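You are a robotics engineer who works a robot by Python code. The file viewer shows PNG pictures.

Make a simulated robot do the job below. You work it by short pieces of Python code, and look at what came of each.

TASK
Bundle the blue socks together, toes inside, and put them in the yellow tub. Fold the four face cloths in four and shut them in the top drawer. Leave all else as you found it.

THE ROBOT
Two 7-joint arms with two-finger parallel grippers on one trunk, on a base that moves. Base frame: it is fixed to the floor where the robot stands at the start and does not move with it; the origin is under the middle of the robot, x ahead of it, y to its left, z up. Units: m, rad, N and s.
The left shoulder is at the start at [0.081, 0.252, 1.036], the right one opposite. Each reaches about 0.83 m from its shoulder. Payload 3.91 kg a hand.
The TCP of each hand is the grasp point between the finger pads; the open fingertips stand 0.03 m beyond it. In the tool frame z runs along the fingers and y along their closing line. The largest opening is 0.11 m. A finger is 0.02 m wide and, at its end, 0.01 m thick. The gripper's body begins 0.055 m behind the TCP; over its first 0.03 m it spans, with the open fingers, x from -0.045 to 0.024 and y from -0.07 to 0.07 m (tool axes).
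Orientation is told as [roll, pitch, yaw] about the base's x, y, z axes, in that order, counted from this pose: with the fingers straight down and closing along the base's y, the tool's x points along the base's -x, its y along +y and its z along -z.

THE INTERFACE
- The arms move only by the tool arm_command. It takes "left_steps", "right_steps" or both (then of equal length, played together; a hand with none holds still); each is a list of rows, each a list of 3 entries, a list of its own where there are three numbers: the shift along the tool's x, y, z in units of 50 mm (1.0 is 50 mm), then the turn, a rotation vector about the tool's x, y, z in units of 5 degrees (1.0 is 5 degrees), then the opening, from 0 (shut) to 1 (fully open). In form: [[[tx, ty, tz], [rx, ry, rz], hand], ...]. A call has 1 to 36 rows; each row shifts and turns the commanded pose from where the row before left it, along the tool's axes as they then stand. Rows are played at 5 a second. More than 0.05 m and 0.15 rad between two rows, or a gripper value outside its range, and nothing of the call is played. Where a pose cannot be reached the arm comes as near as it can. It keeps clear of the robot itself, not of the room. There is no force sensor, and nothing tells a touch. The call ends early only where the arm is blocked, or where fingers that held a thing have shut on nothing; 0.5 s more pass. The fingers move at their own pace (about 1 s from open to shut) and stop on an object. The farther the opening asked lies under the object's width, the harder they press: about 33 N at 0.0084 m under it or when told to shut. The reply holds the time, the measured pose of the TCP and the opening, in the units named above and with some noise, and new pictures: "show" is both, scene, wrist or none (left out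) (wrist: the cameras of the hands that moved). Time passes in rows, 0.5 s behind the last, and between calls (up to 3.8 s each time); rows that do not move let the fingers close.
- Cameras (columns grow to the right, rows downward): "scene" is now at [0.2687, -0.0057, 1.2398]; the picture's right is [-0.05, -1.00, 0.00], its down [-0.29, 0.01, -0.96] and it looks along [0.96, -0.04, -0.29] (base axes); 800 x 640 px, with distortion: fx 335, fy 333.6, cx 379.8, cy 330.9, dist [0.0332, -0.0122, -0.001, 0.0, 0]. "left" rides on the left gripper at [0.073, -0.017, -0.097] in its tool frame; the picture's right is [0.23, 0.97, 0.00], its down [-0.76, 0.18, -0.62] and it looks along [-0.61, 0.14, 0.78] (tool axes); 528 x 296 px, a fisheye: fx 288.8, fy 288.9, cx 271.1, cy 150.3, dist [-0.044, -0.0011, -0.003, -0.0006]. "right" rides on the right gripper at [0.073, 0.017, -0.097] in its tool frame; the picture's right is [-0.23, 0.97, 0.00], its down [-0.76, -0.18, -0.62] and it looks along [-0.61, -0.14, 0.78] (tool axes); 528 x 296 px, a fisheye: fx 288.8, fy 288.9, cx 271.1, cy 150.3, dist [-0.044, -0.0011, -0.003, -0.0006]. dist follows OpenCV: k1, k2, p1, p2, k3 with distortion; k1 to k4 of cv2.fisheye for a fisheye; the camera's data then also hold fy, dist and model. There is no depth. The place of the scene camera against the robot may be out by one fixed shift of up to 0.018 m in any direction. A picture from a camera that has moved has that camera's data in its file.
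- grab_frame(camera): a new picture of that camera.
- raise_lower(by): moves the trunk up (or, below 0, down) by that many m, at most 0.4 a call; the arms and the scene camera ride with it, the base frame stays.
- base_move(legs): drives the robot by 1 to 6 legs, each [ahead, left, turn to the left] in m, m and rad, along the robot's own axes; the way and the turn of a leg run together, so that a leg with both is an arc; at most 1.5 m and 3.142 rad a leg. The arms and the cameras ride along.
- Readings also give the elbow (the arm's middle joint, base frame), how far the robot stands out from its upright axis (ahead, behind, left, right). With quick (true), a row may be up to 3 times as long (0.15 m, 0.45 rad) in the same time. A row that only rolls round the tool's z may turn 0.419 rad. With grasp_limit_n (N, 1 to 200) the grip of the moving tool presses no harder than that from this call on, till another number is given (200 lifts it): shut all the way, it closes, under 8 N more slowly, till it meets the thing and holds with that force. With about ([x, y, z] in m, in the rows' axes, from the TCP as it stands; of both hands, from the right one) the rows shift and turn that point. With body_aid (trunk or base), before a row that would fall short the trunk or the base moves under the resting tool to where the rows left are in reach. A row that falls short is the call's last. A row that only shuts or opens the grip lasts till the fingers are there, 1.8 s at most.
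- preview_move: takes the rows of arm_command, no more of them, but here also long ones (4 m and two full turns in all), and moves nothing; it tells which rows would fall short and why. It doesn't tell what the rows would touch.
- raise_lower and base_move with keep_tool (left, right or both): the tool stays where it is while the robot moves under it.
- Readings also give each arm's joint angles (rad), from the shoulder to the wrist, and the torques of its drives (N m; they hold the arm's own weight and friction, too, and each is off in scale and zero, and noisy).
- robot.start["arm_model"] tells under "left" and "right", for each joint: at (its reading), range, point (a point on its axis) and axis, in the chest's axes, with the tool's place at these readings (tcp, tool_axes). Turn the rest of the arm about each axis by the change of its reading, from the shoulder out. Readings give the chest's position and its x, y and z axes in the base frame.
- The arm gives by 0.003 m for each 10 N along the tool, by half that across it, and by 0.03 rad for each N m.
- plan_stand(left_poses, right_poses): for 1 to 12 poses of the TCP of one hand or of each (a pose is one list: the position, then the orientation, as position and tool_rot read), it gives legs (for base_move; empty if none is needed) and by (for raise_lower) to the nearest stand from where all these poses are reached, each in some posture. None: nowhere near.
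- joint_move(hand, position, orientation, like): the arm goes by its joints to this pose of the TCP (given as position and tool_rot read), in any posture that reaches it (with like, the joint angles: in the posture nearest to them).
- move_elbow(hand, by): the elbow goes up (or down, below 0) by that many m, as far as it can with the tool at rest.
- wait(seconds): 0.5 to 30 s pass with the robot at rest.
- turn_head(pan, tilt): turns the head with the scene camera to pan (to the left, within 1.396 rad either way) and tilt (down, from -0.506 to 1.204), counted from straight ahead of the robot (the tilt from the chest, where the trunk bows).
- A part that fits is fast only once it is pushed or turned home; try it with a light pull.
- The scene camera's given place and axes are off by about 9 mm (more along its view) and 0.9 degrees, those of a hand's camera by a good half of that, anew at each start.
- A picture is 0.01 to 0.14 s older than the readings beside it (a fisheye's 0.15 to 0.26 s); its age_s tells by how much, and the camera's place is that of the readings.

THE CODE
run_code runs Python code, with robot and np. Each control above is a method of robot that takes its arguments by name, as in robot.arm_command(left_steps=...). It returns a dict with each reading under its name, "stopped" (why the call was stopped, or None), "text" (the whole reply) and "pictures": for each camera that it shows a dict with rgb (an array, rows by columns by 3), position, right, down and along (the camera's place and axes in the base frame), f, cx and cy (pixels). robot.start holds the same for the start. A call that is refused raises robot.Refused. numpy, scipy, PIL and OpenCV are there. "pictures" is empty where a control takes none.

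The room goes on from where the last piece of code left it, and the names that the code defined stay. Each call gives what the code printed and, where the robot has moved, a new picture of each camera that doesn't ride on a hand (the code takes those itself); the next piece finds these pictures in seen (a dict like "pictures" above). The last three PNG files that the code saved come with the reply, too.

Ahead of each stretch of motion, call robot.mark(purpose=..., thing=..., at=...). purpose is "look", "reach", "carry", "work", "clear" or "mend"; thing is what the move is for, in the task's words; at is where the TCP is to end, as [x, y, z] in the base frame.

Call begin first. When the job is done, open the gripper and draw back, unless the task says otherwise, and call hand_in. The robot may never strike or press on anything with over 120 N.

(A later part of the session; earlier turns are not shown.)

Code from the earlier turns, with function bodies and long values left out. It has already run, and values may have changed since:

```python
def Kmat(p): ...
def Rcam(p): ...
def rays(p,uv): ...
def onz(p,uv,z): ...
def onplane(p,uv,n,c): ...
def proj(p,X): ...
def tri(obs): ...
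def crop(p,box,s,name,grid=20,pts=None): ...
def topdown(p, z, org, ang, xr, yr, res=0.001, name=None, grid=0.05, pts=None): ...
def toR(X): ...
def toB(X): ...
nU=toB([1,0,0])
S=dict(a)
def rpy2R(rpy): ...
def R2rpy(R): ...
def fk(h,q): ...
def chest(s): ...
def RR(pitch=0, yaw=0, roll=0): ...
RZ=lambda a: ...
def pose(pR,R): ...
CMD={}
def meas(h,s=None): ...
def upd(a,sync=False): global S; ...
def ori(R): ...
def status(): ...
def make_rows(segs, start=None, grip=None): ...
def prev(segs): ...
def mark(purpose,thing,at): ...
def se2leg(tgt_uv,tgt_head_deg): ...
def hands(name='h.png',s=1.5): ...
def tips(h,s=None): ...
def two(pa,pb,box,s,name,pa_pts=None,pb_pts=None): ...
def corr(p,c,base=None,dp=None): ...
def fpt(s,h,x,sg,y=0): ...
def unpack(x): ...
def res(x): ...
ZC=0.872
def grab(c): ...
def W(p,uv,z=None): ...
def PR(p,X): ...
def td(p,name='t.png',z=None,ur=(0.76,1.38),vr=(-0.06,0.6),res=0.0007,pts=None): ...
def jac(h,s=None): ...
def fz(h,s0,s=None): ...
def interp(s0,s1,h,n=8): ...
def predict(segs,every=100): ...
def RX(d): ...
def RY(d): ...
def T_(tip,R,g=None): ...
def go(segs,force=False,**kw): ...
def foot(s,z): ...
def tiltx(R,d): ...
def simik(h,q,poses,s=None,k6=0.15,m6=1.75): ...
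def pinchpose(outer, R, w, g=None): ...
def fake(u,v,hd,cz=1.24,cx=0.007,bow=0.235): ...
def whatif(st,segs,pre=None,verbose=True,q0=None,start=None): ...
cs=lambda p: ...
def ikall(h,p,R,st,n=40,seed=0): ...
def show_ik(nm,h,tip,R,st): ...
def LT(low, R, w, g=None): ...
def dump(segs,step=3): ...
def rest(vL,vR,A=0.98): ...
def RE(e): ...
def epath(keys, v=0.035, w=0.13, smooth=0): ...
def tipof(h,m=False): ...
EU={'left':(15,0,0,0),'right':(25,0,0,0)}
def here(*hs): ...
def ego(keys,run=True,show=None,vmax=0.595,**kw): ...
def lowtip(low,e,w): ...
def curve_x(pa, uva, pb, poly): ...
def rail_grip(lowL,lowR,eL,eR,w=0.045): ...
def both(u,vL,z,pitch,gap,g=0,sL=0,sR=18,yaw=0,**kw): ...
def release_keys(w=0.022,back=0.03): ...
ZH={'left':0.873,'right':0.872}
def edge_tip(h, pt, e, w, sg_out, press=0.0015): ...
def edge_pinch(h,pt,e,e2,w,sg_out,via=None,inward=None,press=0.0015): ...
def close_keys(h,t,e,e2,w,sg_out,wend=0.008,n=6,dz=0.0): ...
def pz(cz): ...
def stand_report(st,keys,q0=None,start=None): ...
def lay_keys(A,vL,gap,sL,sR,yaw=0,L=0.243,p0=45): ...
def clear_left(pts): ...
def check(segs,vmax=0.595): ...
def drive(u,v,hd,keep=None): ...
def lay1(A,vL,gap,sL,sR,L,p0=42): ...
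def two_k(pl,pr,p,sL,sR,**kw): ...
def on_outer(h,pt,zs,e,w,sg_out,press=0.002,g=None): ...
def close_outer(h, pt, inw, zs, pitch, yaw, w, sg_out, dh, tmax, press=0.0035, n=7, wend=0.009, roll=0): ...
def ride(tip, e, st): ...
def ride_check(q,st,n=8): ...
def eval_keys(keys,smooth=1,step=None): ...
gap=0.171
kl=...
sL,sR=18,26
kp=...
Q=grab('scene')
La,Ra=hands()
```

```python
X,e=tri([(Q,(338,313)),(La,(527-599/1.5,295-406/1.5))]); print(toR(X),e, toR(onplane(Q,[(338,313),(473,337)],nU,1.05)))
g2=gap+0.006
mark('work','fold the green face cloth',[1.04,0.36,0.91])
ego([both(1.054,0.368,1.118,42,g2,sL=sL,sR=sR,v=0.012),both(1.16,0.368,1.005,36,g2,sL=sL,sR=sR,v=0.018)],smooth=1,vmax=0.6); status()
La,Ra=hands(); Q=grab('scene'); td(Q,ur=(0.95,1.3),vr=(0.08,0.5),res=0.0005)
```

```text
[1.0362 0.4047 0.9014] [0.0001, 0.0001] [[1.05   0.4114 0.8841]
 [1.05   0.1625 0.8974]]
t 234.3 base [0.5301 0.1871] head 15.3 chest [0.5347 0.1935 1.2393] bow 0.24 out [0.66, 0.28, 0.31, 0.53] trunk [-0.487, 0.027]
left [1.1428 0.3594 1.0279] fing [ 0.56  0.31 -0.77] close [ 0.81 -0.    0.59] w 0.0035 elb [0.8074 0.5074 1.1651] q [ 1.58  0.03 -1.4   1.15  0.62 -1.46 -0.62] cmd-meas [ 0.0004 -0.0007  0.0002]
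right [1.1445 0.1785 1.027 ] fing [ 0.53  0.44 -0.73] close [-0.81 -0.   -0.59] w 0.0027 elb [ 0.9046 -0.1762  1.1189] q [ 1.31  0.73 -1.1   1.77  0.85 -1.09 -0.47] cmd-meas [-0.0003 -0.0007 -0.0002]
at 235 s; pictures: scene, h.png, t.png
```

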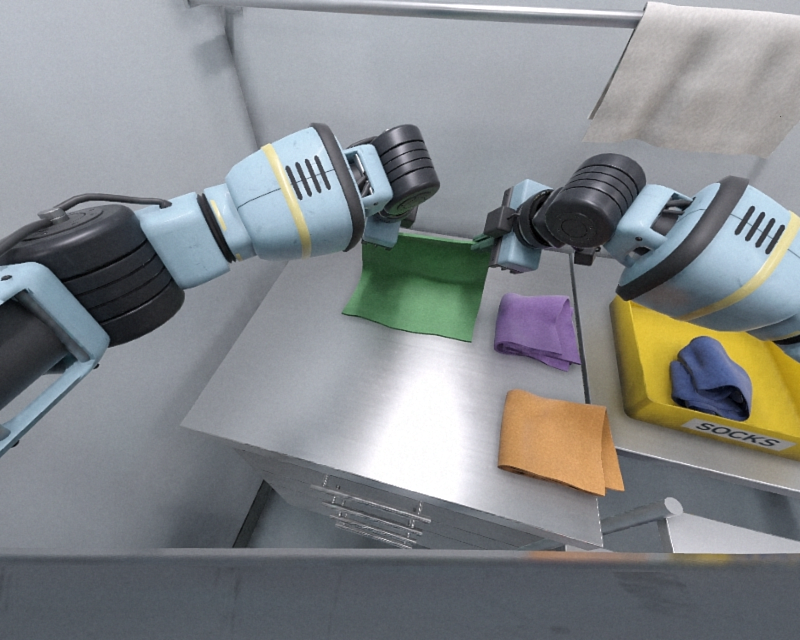

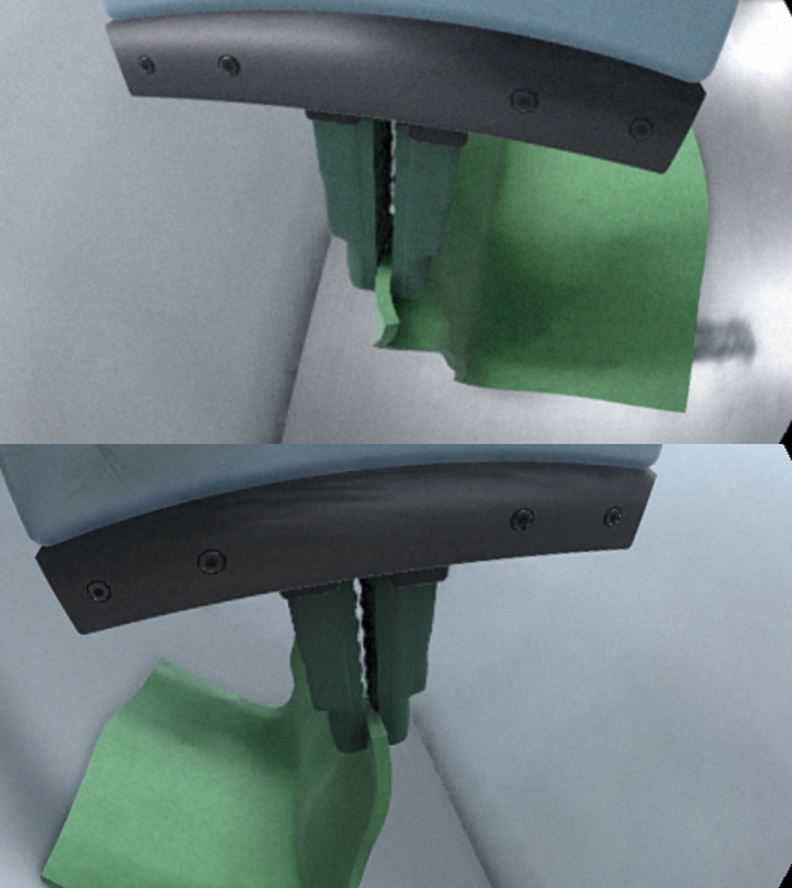

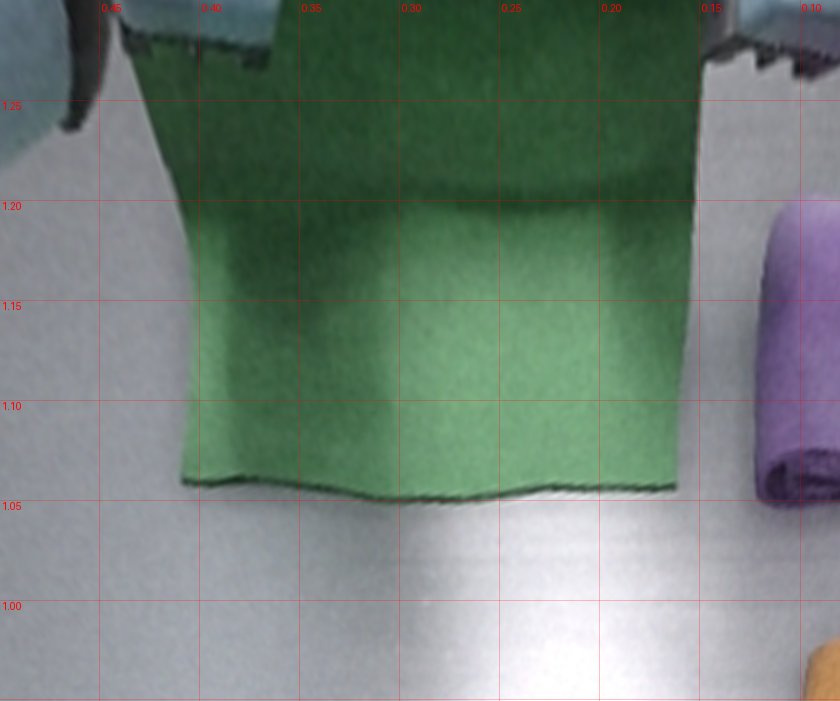

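```python
ego([both(1.11,0.365,0.955,38,g2,sL=sL,sR=sR,v=0.016),both(1.063,0.363,0.889,38,g2,sL=sL,sR=sR,v=0.014)],smooth=1,vmax=0.6); status()
La,Ra=hands(); Q=grab('scene'); td(Q,ur=(0.95,1.3),vr=(0.08,0.5),res=0.0005,z=ZC+0.007)
```

```text
t 237.4 base [0.5301 0.1871] head 15.3 chest [0.5349 0.1934 1.2392] bow 0.24 out [0.57, 0.28, 0.34, 0.54] trunk [-0.487, 0.027]
left [1.045  0.3539 0.9111] fing [ 0.58  0.31 -0.75] close [ 0.79 -0.    0.61] w 0.0035 elb [0.7663 0.5523 1.0881] q [ 1.35  0.19 -1.53  1.53  0.4  -1.52 -0.34] cmd-meas [ 0.0005 -0.0002  0.0004]
right [1.0473 0.173  0.911 ] fing [ 0.55  0.44 -0.71] close [-0.79 -0.   -0.61] w 0.0027 elb [ 0.853  -0.2047  1.056 ] q [ 0.99  0.79 -1.18  2.    0.42 -1.01 -0.22] cmd-meas [-0.0009 -0.0001 -0.0008]
at 237 s; pictures: scene, h.png, t.png
```

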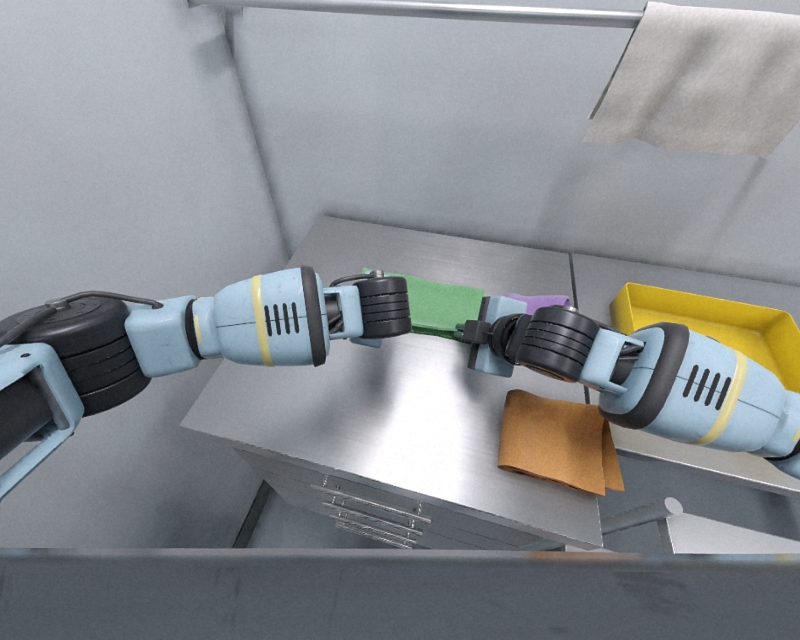

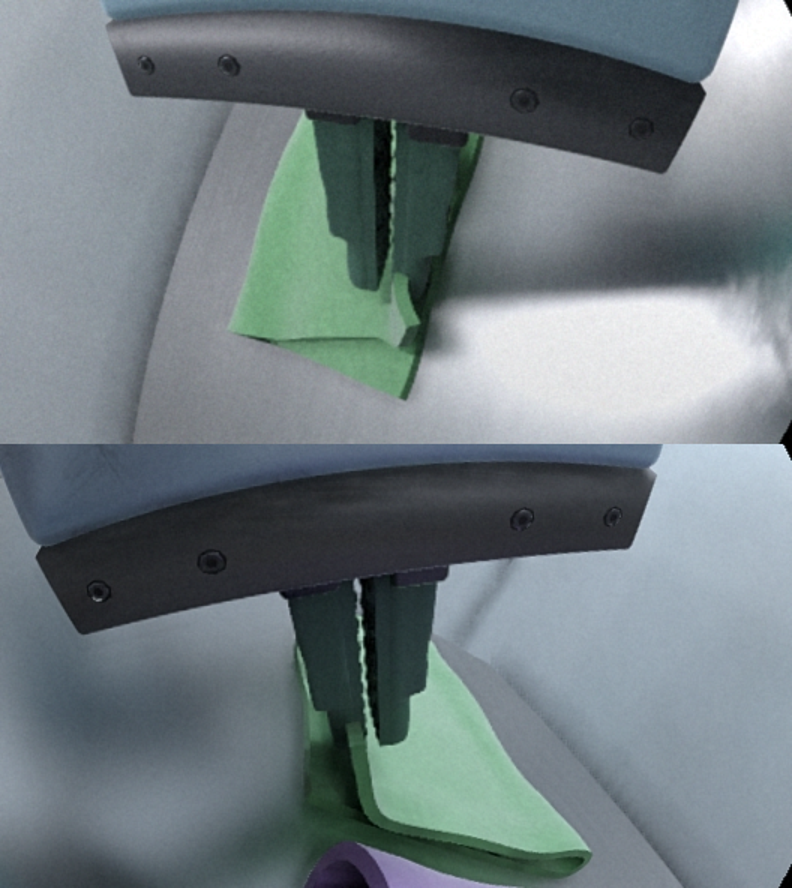

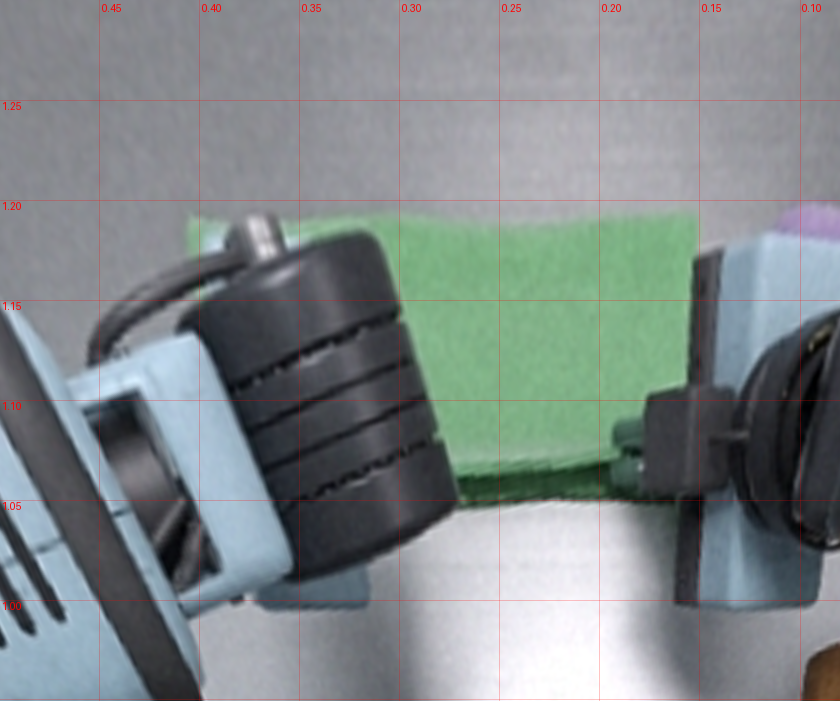

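```python
fl=lambda x,y:(527-x/1.5,295-y/1.5)
print(W(La,[fl(406,400)],0.876),W(La,[fl(399,346)],0.885))
def release_after(k0):
    _c=dict(CMD); _e=dict(EU)
    for h in('left','right'): CMD[h]=T_(k0[h][0],RE(k0[h][1]))[:2]; EU[h]=k0[h][1]
    rk=release_keys(); CMD.update(_c); EU.update(_e); return [k0]+rk
keys=release_after(both(1.062,0.367,0.888,38,g2,sL=sL,sR=sR,v=0.008))+[dict(left=([1.10,0.37,0.96],(28,6,-40,10),0.3),right=([1.06,0.12,1.0],(45,5,90,24),0.3)),dict(left=([1.13,0.44,0.99],(18,15,0,3),0.33),right=([1.13,0.07,1.07],(70,15,90,18),0.4))]
eval_keys(keys)
mark('clear','green face cloth',[1.12,0.44,1.02])
ego(keys,vmax=0.6); status()
Q=grab('scene'); td(Q,ur=(0.95,1.3),vr=(0.08,0.5),res=0.0005,z=ZC+0.008)
```

```text
[[1.0521 0.4064 0.876 ]] [[1.0527 0.3885 0.885 ]]
clear [37, 36, 37, 37, 37, 36, 36, 37, 38, 39, 39, 39, 39, 39, 39, 39, 39, 39, 39, 39, 39, 39]
left 22 rows; elbow end [0.79   0.5178 1.1153] vmax 0.555 zmin 1.087 wrist [1.0673 0.4113 1.1989] q [ 1.38  0.05 -0.81  1.07  0.55 -1.7   0.65] err 0.0001
right 22 rows; elbow end [ 0.8021 -0.3129  1.154 ] vmax -0.202 zmin 1.055 wrist [ 0.9576 -0.0466  1.1416] q [ 1.03  1.24 -1.    2.18  0.29 -0.62 -0.37] err 0.0002
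t 242.3 base [0.5301 0.1871] head 15.3 chest [0.5351 0.1934 1.2392] bow 0.24 out [0.66, 0.28, 0.32, 0.63] trunk [-0.487, 0.027]
left [1.1218 0.4364 1.0184] fing [ 0.29  0.13 -0.95] close [-0.28  0.96  0.05] w 0.0348 elb [0.7902 0.5173 1.1139] q [ 1.38  0.04 -0.8   1.07  0.54 -1.7   0.65] cmd-meas [-0.0003 -0.0003  0.0001]
right [1.1071 0.0544 1.0801] fing [ 0.78  0.53 -0.33] close [-0.33 -0.09 -0.94] w 0.0452 elb [ 0.8031 -0.3125  1.1531] q [ 1.03  1.24 -1.    2.18  0.29 -0.62 -0.37] cmd-meas [-0.0006 -0.0003 -0.0003]
at 242 s; pictures: scene, t.png
```

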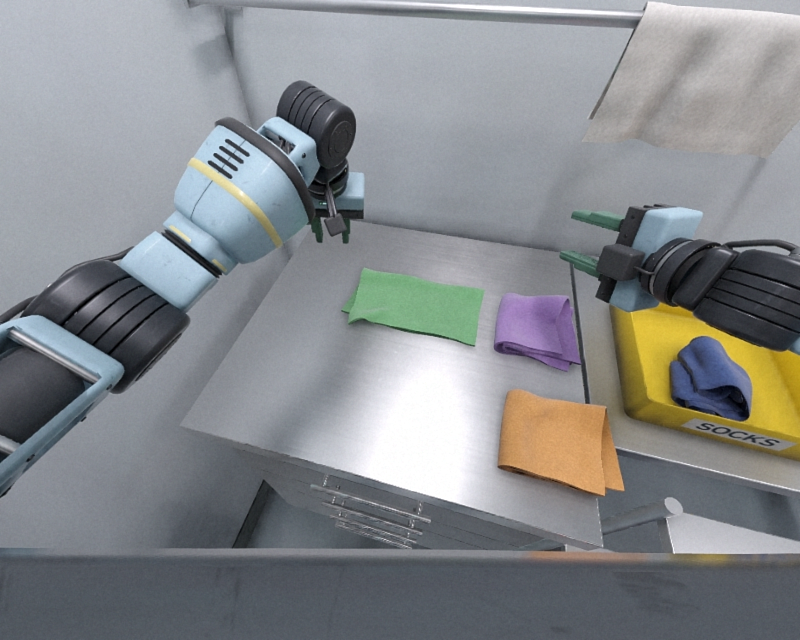

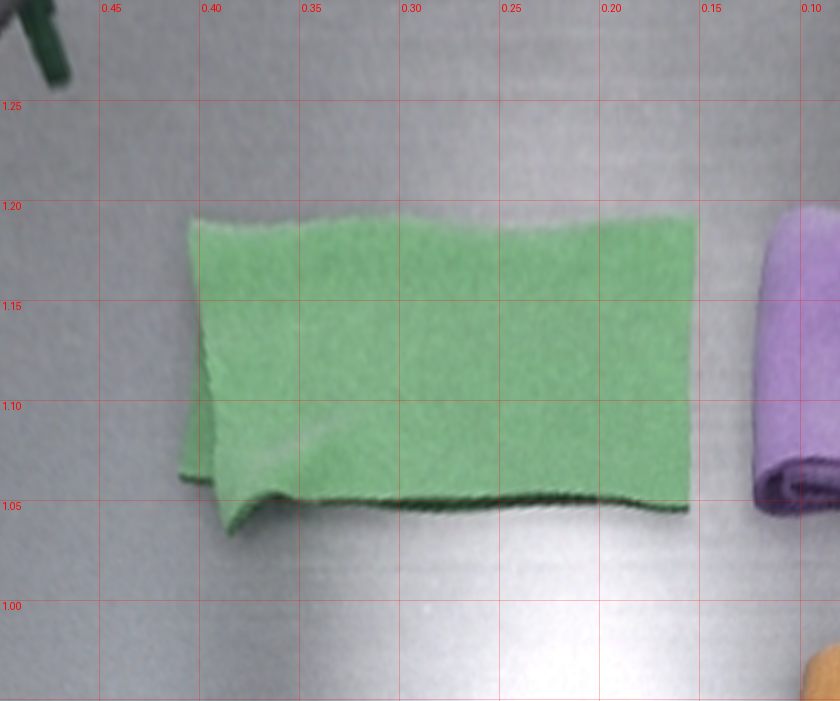

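```python
print(ride_check(np.array(S['left_joint angles']),(0.53,0.18,0)))
mark('reach','green face cloth',[1.11,0.39,0.905])
drive(0.53,0.18,0); status()
Q=grab('scene'); La,Ra=hands(); td(Q,ur=(0.95,1.3),vr=(0.08,0.5),res=0.0005,z=ZC+0.008)
print(W(Q,[(92,487),(531,488)],ZC))
```

```text
([0.046, 0.048, 0.05, 0.054, 0.058, 0.062, 0.068, 0.073, 0.08], array([0.8682, 0.4231, 1.1151]))
t 244.0 base [0.526  0.1848] head -0.4 chest [0.5348 0.1847 1.2395] bow 0.24 out [0.66, 0.28, 0.32, 0.63] trunk [-0.488, 0.027]
left [1.1654 0.2606 1.0186] fing [ 0.31  0.05 -0.95] close [-0.01  1.    0.05] w 0.0348 elb [0.8672 0.4276 1.1142] q [ 1.37  0.04 -0.8   1.07  0.54 -1.7   0.65] cmd-meas [0. 0. 0.]
right [ 1.0484 -0.1033  1.0804] fing [ 0.9   0.3  -0.33] close [-0.34 -0.   -0.94] w 0.0452 elb [ 0.6572 -0.3743  1.1531] q [ 1.03  1.24 -1.    2.18  0.29 -0.63 -0.37] cmd-meas [0. 0. 0.]
[[ 0.7894  0.5633  0.872 ]
 [ 0.7863 -0.0261  0.872 ]]
at 244 s; pictures: scene, h.png, t.png
```

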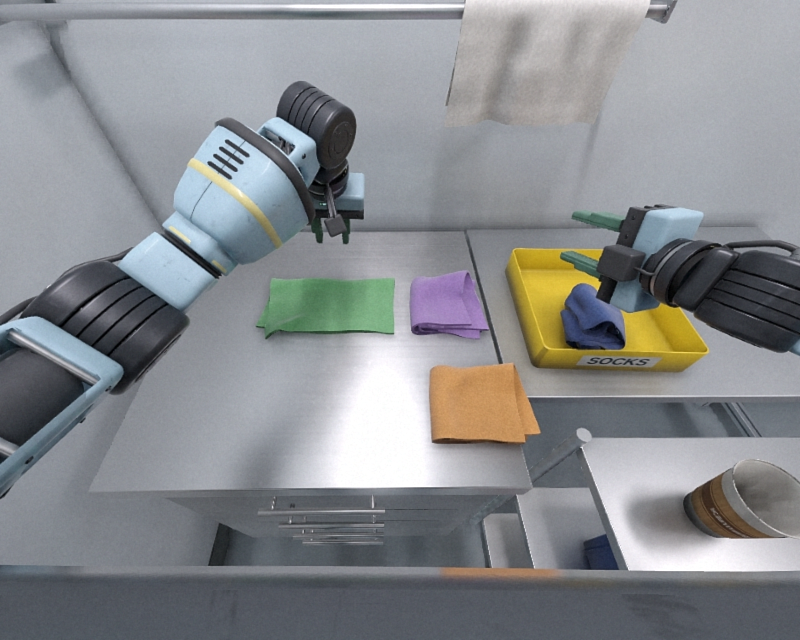

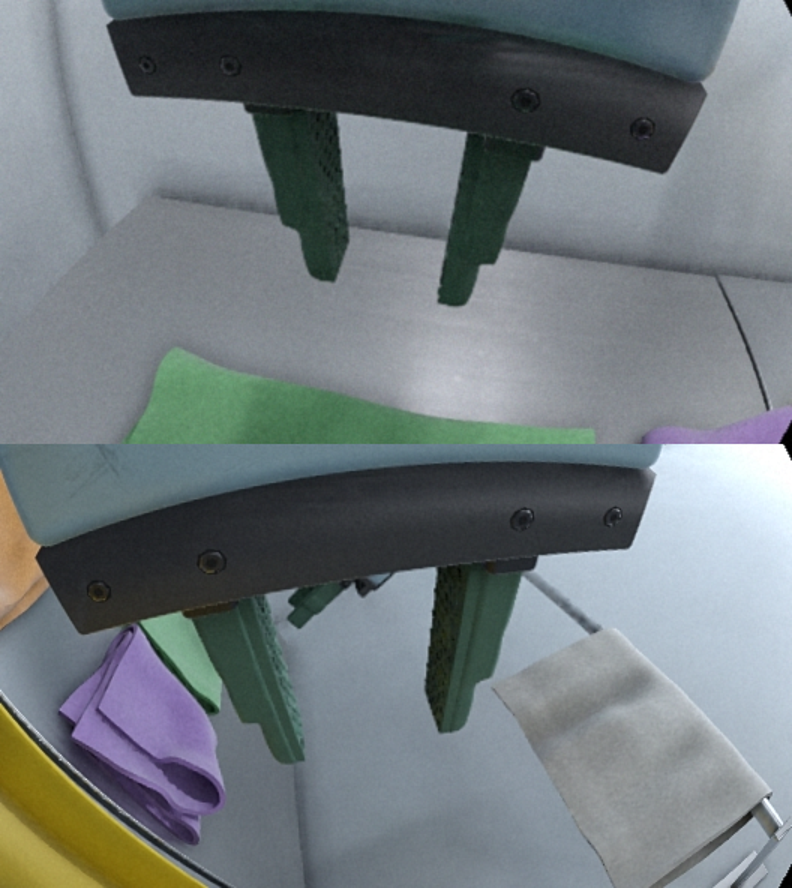

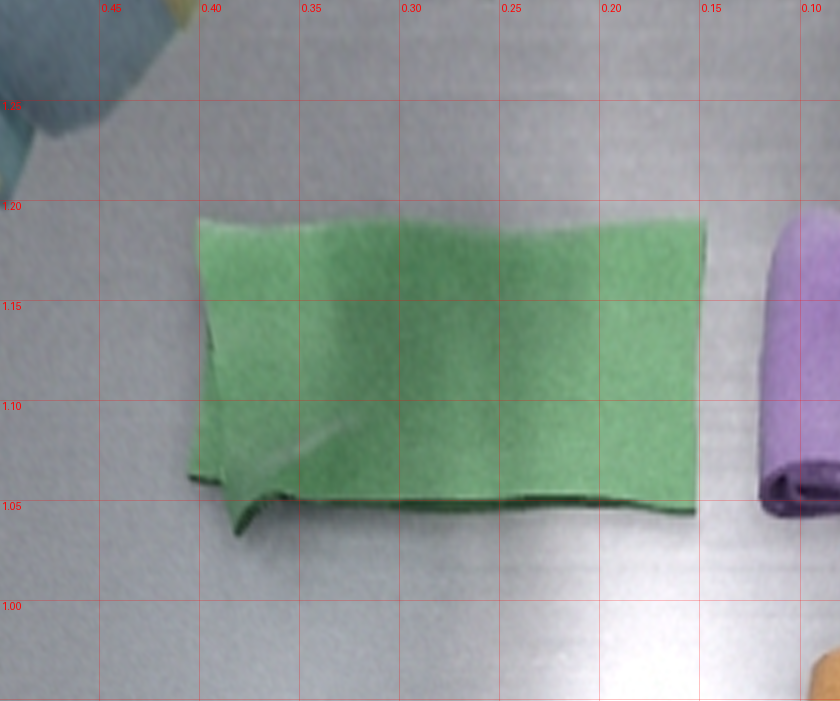

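```python
import inspect
status()
Q=grab('scene')
from PIL import Image
Image.fromarray(Q['rgb']).save('s.png')
td(Q)
hands()
```

```text
t 244.0 base [0.526  0.1848] head -0.4 chest [0.5348 0.1847 1.2395] bow 0.24 out [0.66, 0.28, 0.32, 0.63] trunk [-0.488, 0.027]
left [1.1654 0.2606 1.0186] fing [ 0.31  0.05 -0.95] close [-0.01  1.    0.05] w 0.0348 elb [0.8672 0.4276 1.1142] q [ 1.37  0.04 -0.8   1.07  0.54 -1.7   0.65] cmd-meas [0. 0. 0.]
right [ 1.0484 -0.1033  1.0804] fing [ 0.9   0.3  -0.33] close [-0.34 -0.   -0.94] w 0.0452 elb [ 0.6572 -0.3743  1.1531] q [ 1.03  1.24 -1.    2.18  0.29 -0.63 -0.37] cmd-meas [0. 0. 0.]
at 244 s; pictures: s.png, t.png, h.png
```

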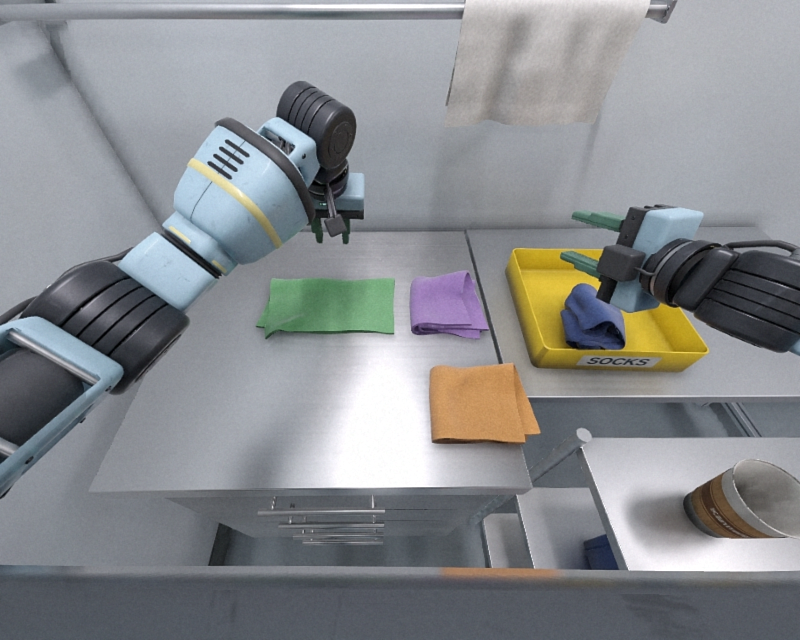

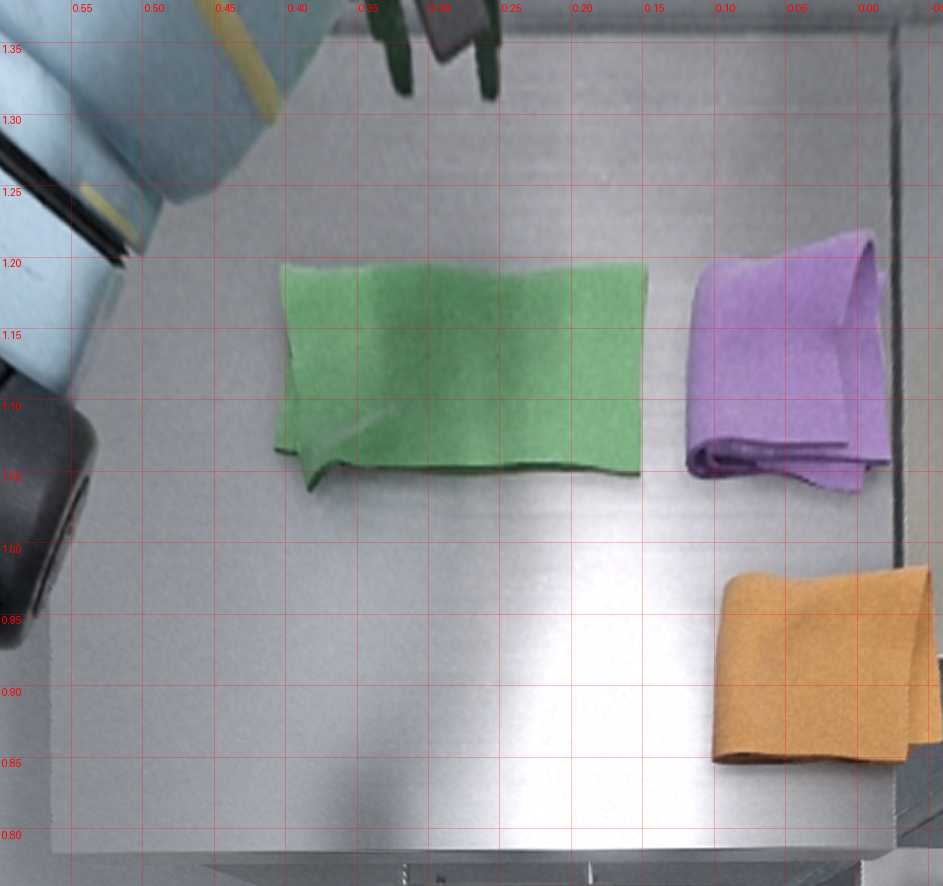

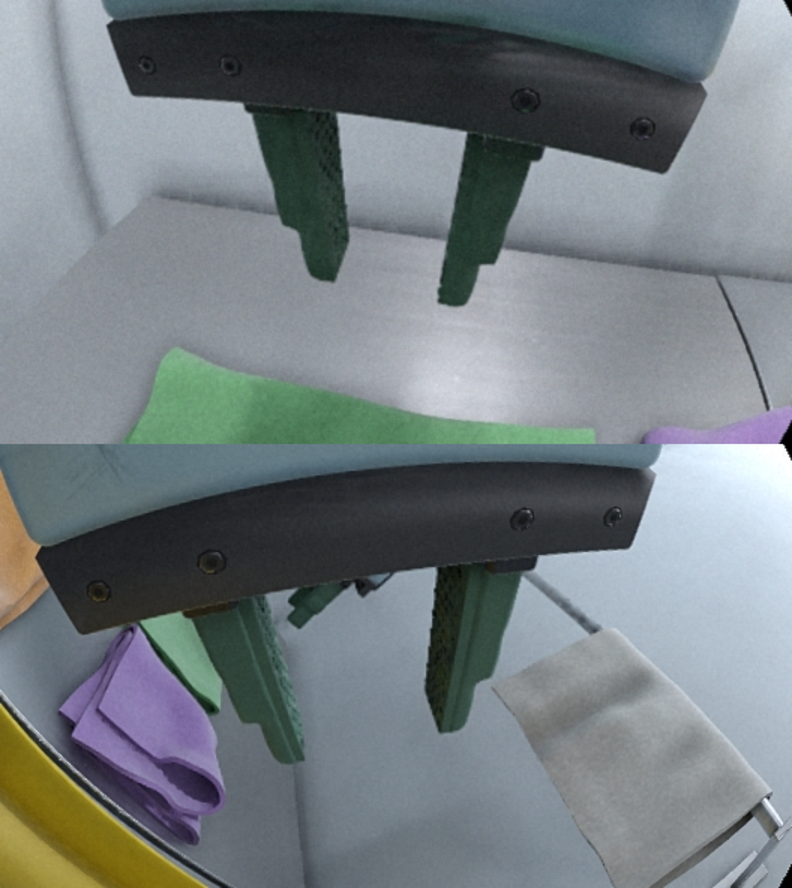

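```python
pt=np.array([1.118,0.404]); w=0.036
ck=close_outer('left',pt,[0,-1],ZH['left'],18,0,w,1,0.008,22)
for k in ck: print(np.round(k['left'][0],4),np.round(k['left'][1],1),round(k['left'][2],3))
t0,e0,g0=ck[0]['left']
ap=[dict(left=(t0+[0,-0.005,0.05],e0,g0)),dict(left=(t0+[0,0,0.012],e0,g0),v=0.015)]
tl,el,_=ck[-1]['left']
arc=[dict(left=(tl+[0,-0.018,0.04],el,0),v=0.015),dict(left=([1.118,0.31,0.955],(18,0,0,-12),0),v=0.02),dict(left=([1.118,0.26,0.96],(18,0,0,0),0),v=0.02),dict(left=([1.118,0.21,0.94],(18,0,0,14),0),v=0.02),dict(left=([1.118,0.175,0.90],(18,0,0,22),0),v=0.015)]
sg=eval_keys(ap+ck+arc,smooth=0)
prev(sg)
crop(Q,(240,260,420,350),5,'c.png')
```

```text
[1.1169 0.3863 0.8766] [ 18.   0.   0. -11.] 0.327
[1.117  0.3837 0.8767] [ 18.    0.    0.  -12.5] 0.281
[1.117  0.3811 0.8768] [ 18.    0.    0.  -14.6] 0.234
[1.117  0.3785 0.8769] [ 18.    0.    0.  -17.5] 0.187
[1.1171 0.3758 0.8772] [ 18.    0.    0.  -21.9] 0.14
[1.1174 0.3734 0.8763] [ 18   0   0 -22] 0.094
[1.1175 0.3728 0.876 ] [ 18   0   0 -22] 0.047
[1.1175 0.3728 0.876 ] [ 18   0   0 -22] 0.0
[1.1175 0.3728 0.876 ] [ 18   0   0 -22] 0.0
clear [74, 74, 73, 67, 59, 59, 59, 58, 58, 58, 57, 56, 55, 56, 56, 56, 56, 56, 56, 57, 59, 60, 63, 67, 71, 74, 74, 74, 74, 74, 74, 74, 74, 74, 74]
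left 35 rows; elbow end [0.8424 0.3155 1.1127] vmax 0.562 zmin 1.010 wrist [1.0549 0.0926 1.0939] q [ 1.36 -0.28 -1.12  0.69  0.39 -1.68  0.92] err 0.0001
35 rows: every row is in reach
at 244 s; pictures: scene, c.png
```

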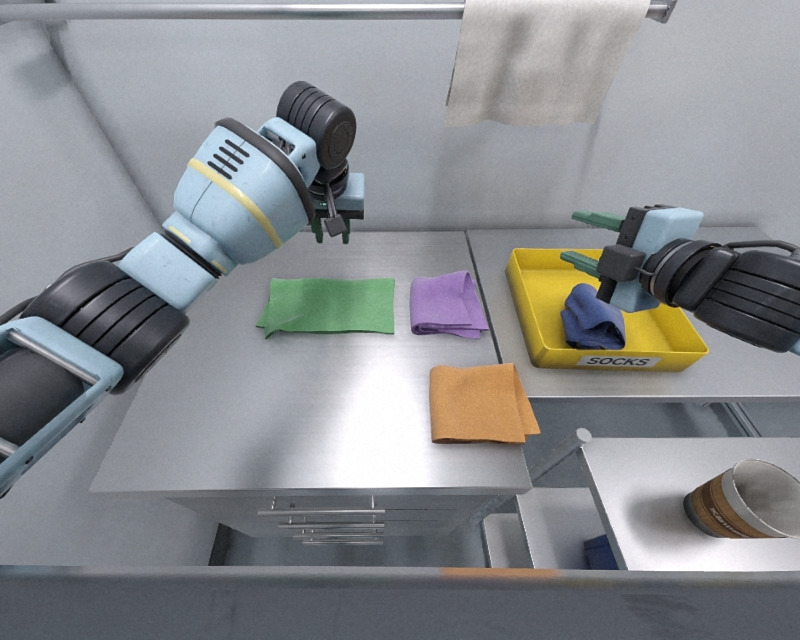

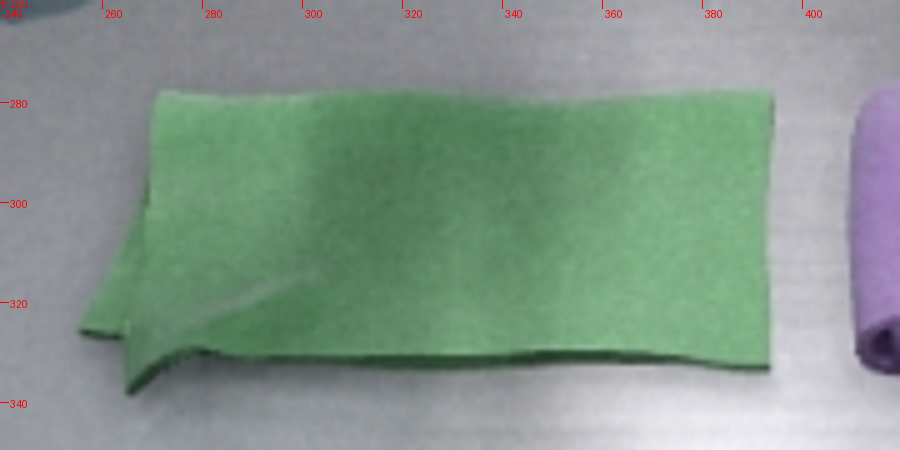

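```python
mark('reach','green face cloth',t0+[0,0,0.03])
ego(ap,smooth=1,vmax=0.6); s0=dict(S)
ego([dict(ck[0],v=0.006)],vmax=0.6); print('touch N',round(fz('left',s0),1),meas('left')[0]-CMD['left'][0])
hands(); Q=grab('scene'); crop(Q,(220,240,420,360),5,'c.png')
```

```text
touch N 8.1 [ 0.0003 -0.      0.0043]
at 247 s; pictures: scene, h.png, c.png
```

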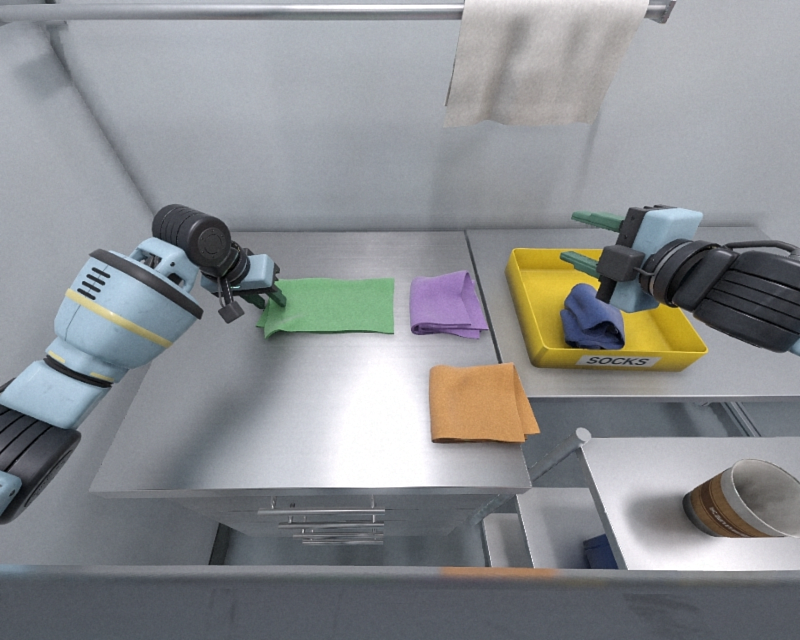

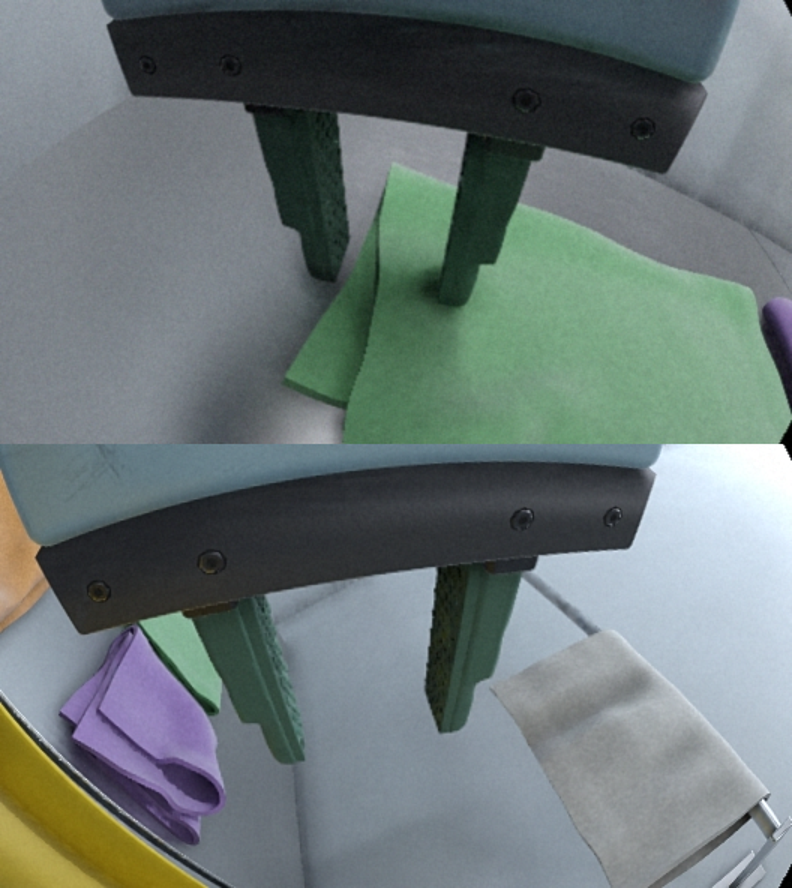

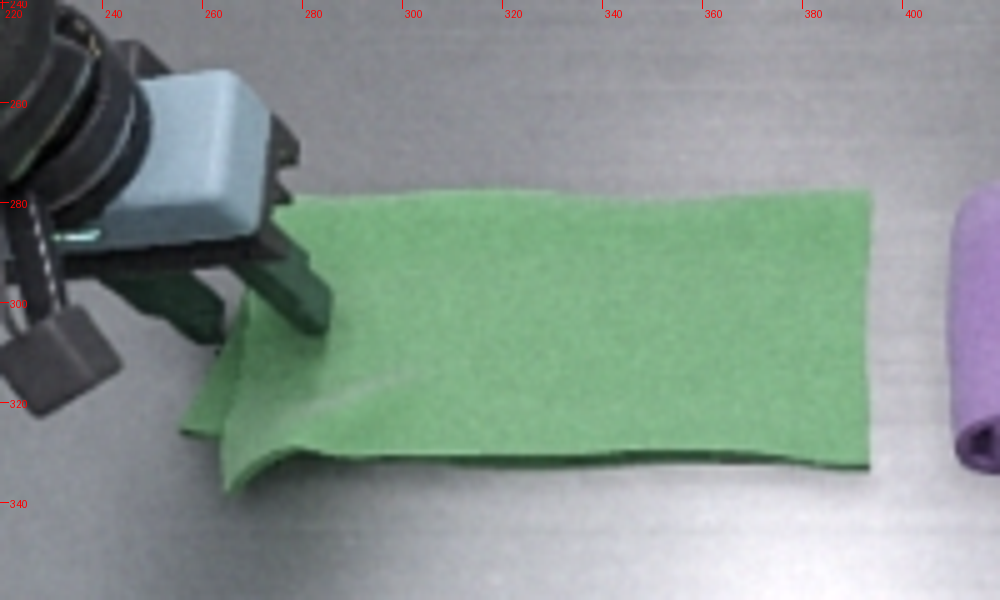

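```python
mark('work','green face cloth',tl+[0,-0.018,0.07])
ego(ck[1:],vmax=0.6); print('w',S['left_gripper_width'],'N',round(fz('left',s0),1),meas('left')[0]-CMD['left'][0])
hands('a.png')
if S['left_gripper_width']>0.006:
    ego([arc[0]],vmax=0.6); print('w',S['left_gripper_width'])
hands(); Q=grab('scene'); crop(Q,(220,220,420,360),5,'c.png')
```

```text
w 0.0073 N 6.2 [-0.0006  0.0037  0.0047]
w 0.0065
at 255 s; pictures: scene, a.png, h.png, c.png
```

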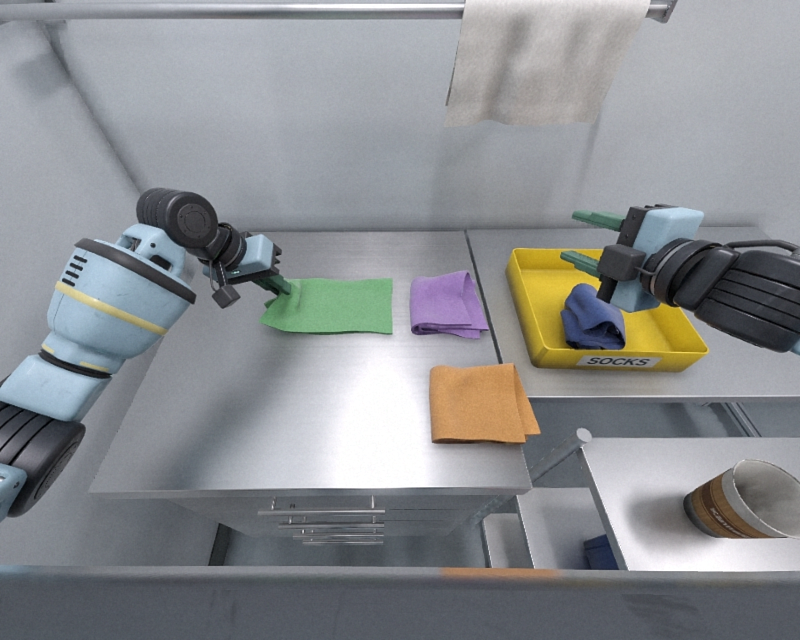

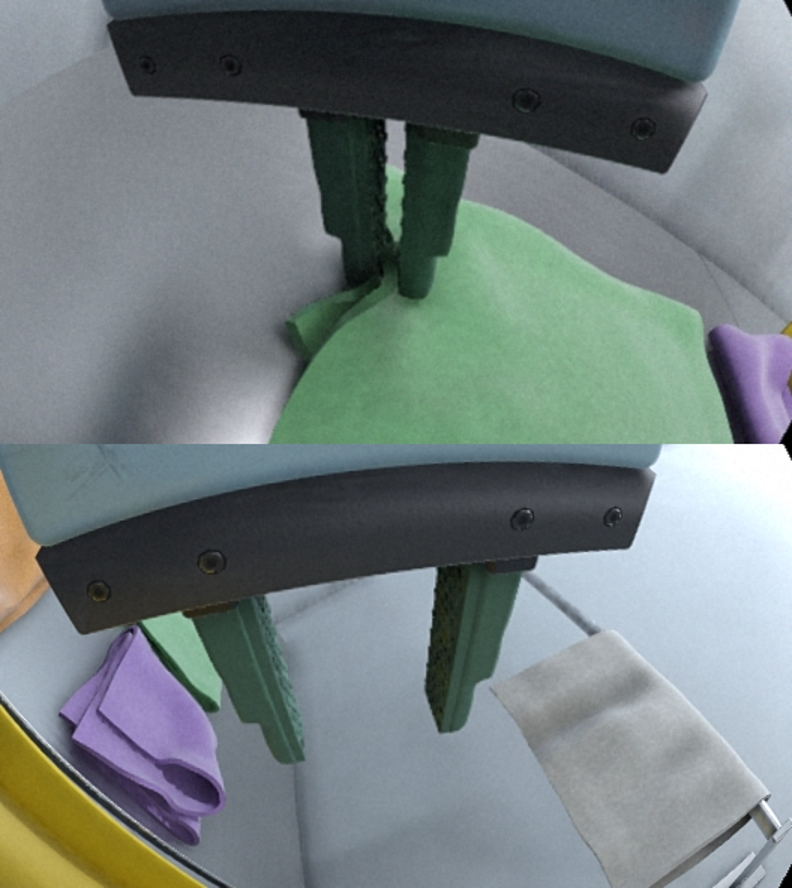

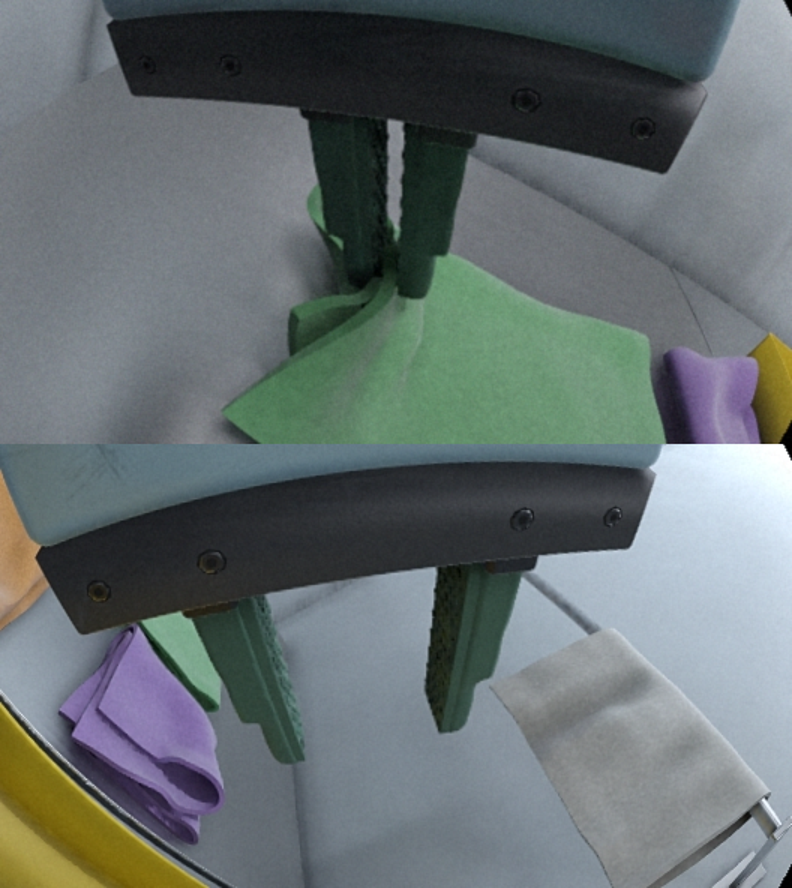

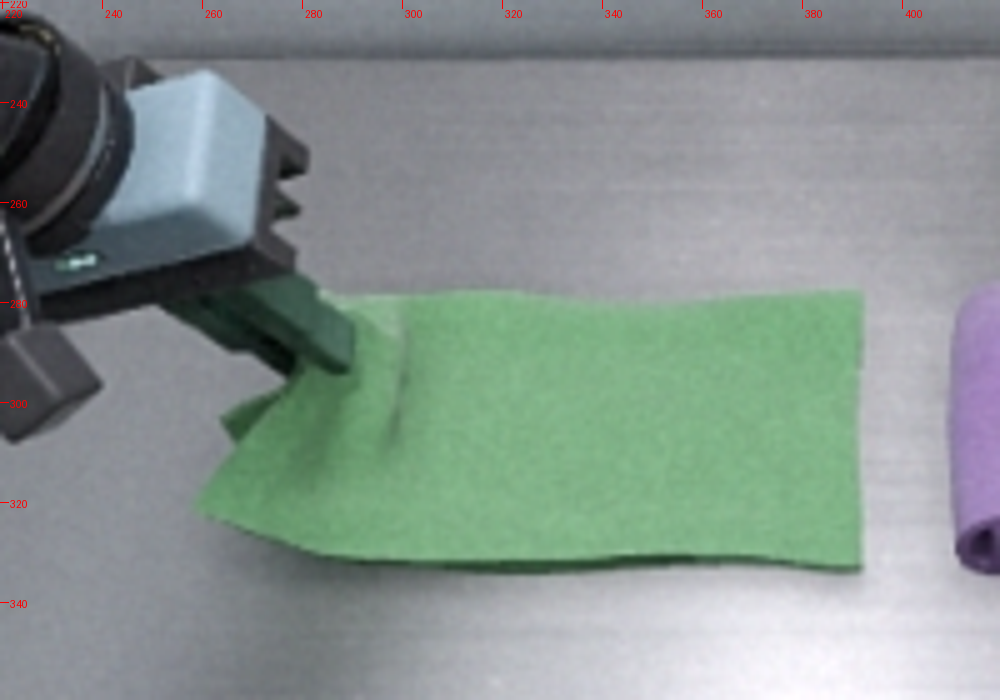

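```python
mark('work','green face cloth',[1.11,0.18,0.93])
ego(arc[1:4]+[dict(left=([1.118,0.188,0.915],(18,0,0,20),0),v=0.015)],smooth=1,vmax=0.6); print('w',S['left_gripper_width'])
hands(); Q=grab('scene'); crop(Q,(280,220,440,360),5,'c.png'); td(Q,ur=(0.98,1.26),vr=(0.05,0.40),res=0.0004)
```

```text
w 0.0057
at 258 s; pictures: scene, h.png, c.png, t.png
```

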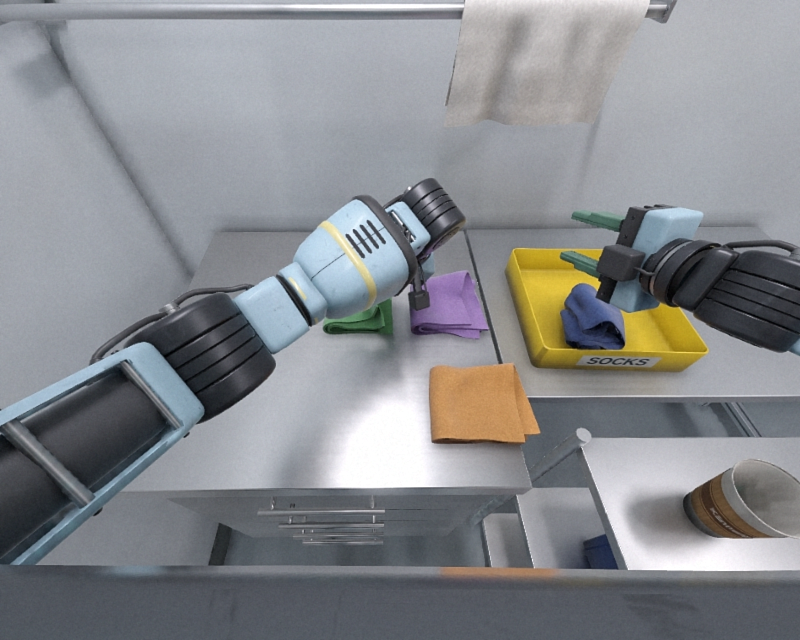

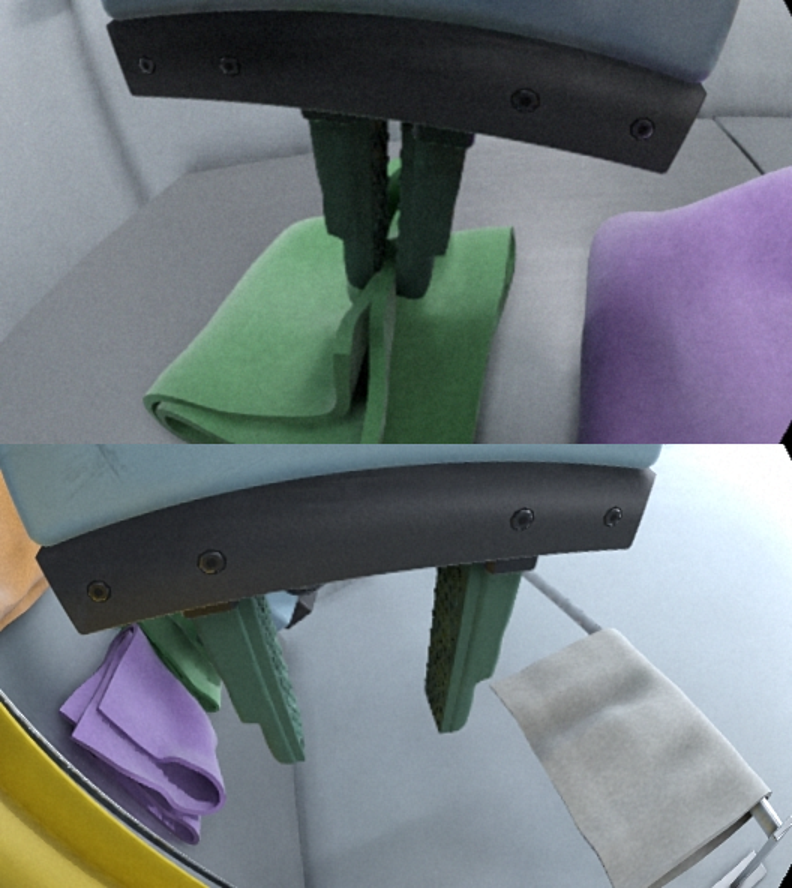

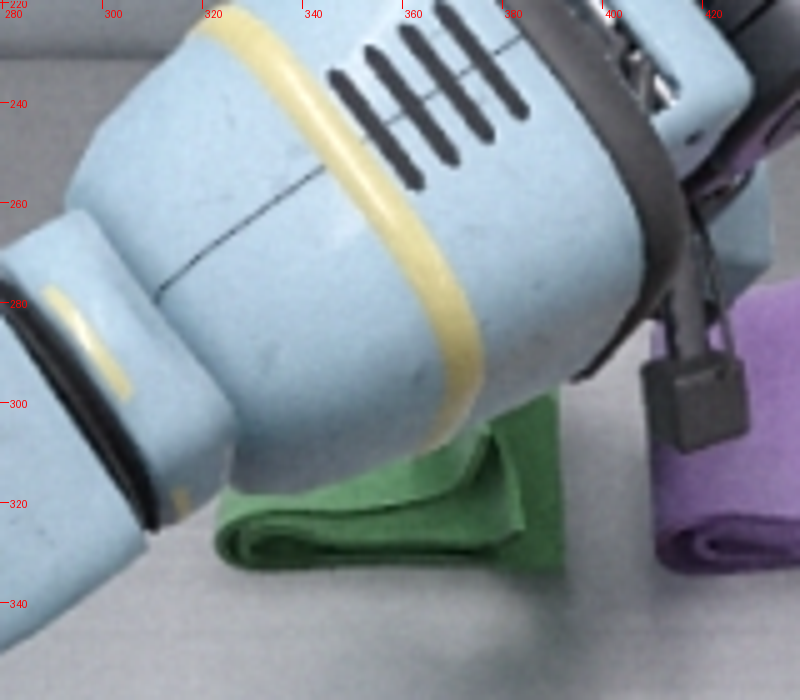

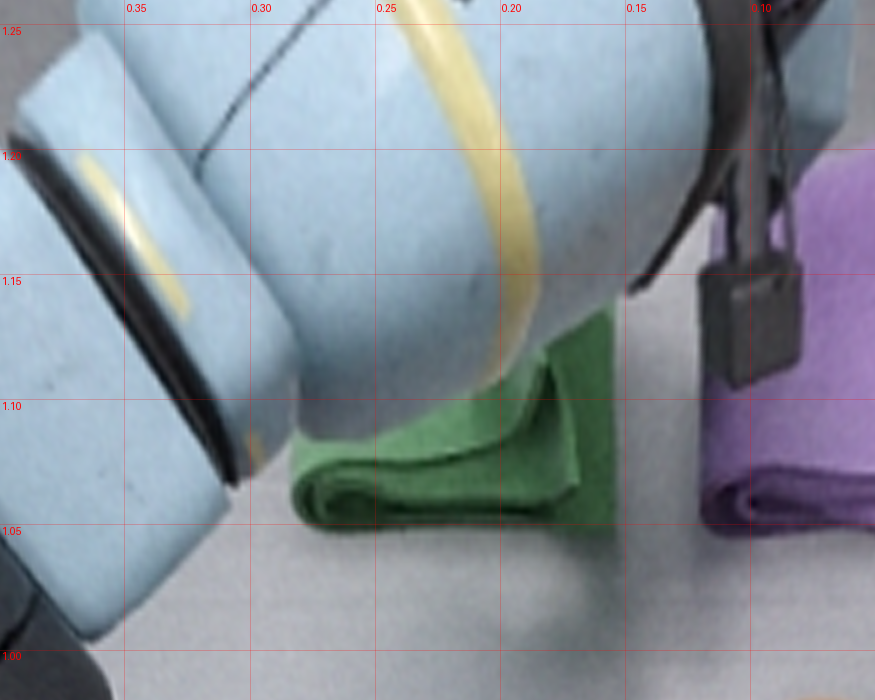

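```python
e=(18,0,0,24)
ego([dict(left=([1.118,0.173,0.903],e,0),v=0.01)],vmax=0.6)
mark('clear','green face cloth',[1.10,0.13,1.0])
ego([dict(left=([1.118,0.164,0.906],e,0.22),n=3),dict(left=([1.112,0.150,0.935],e,0.3),v=0.012),dict(left=([1.11,0.135,0.985],(26,0,-8,14),0.39),v=0.025)],vmax=0.6)
hands(); Q=grab('scene'); crop(Q,(280,220,440,360),5,'c.png'); td(Q,ur=(0.98,1.26),vr=(0.05,0.40),res=0.0004)
```

```text
at 260 s; pictures: scene, h.png, c.png, t.png
```

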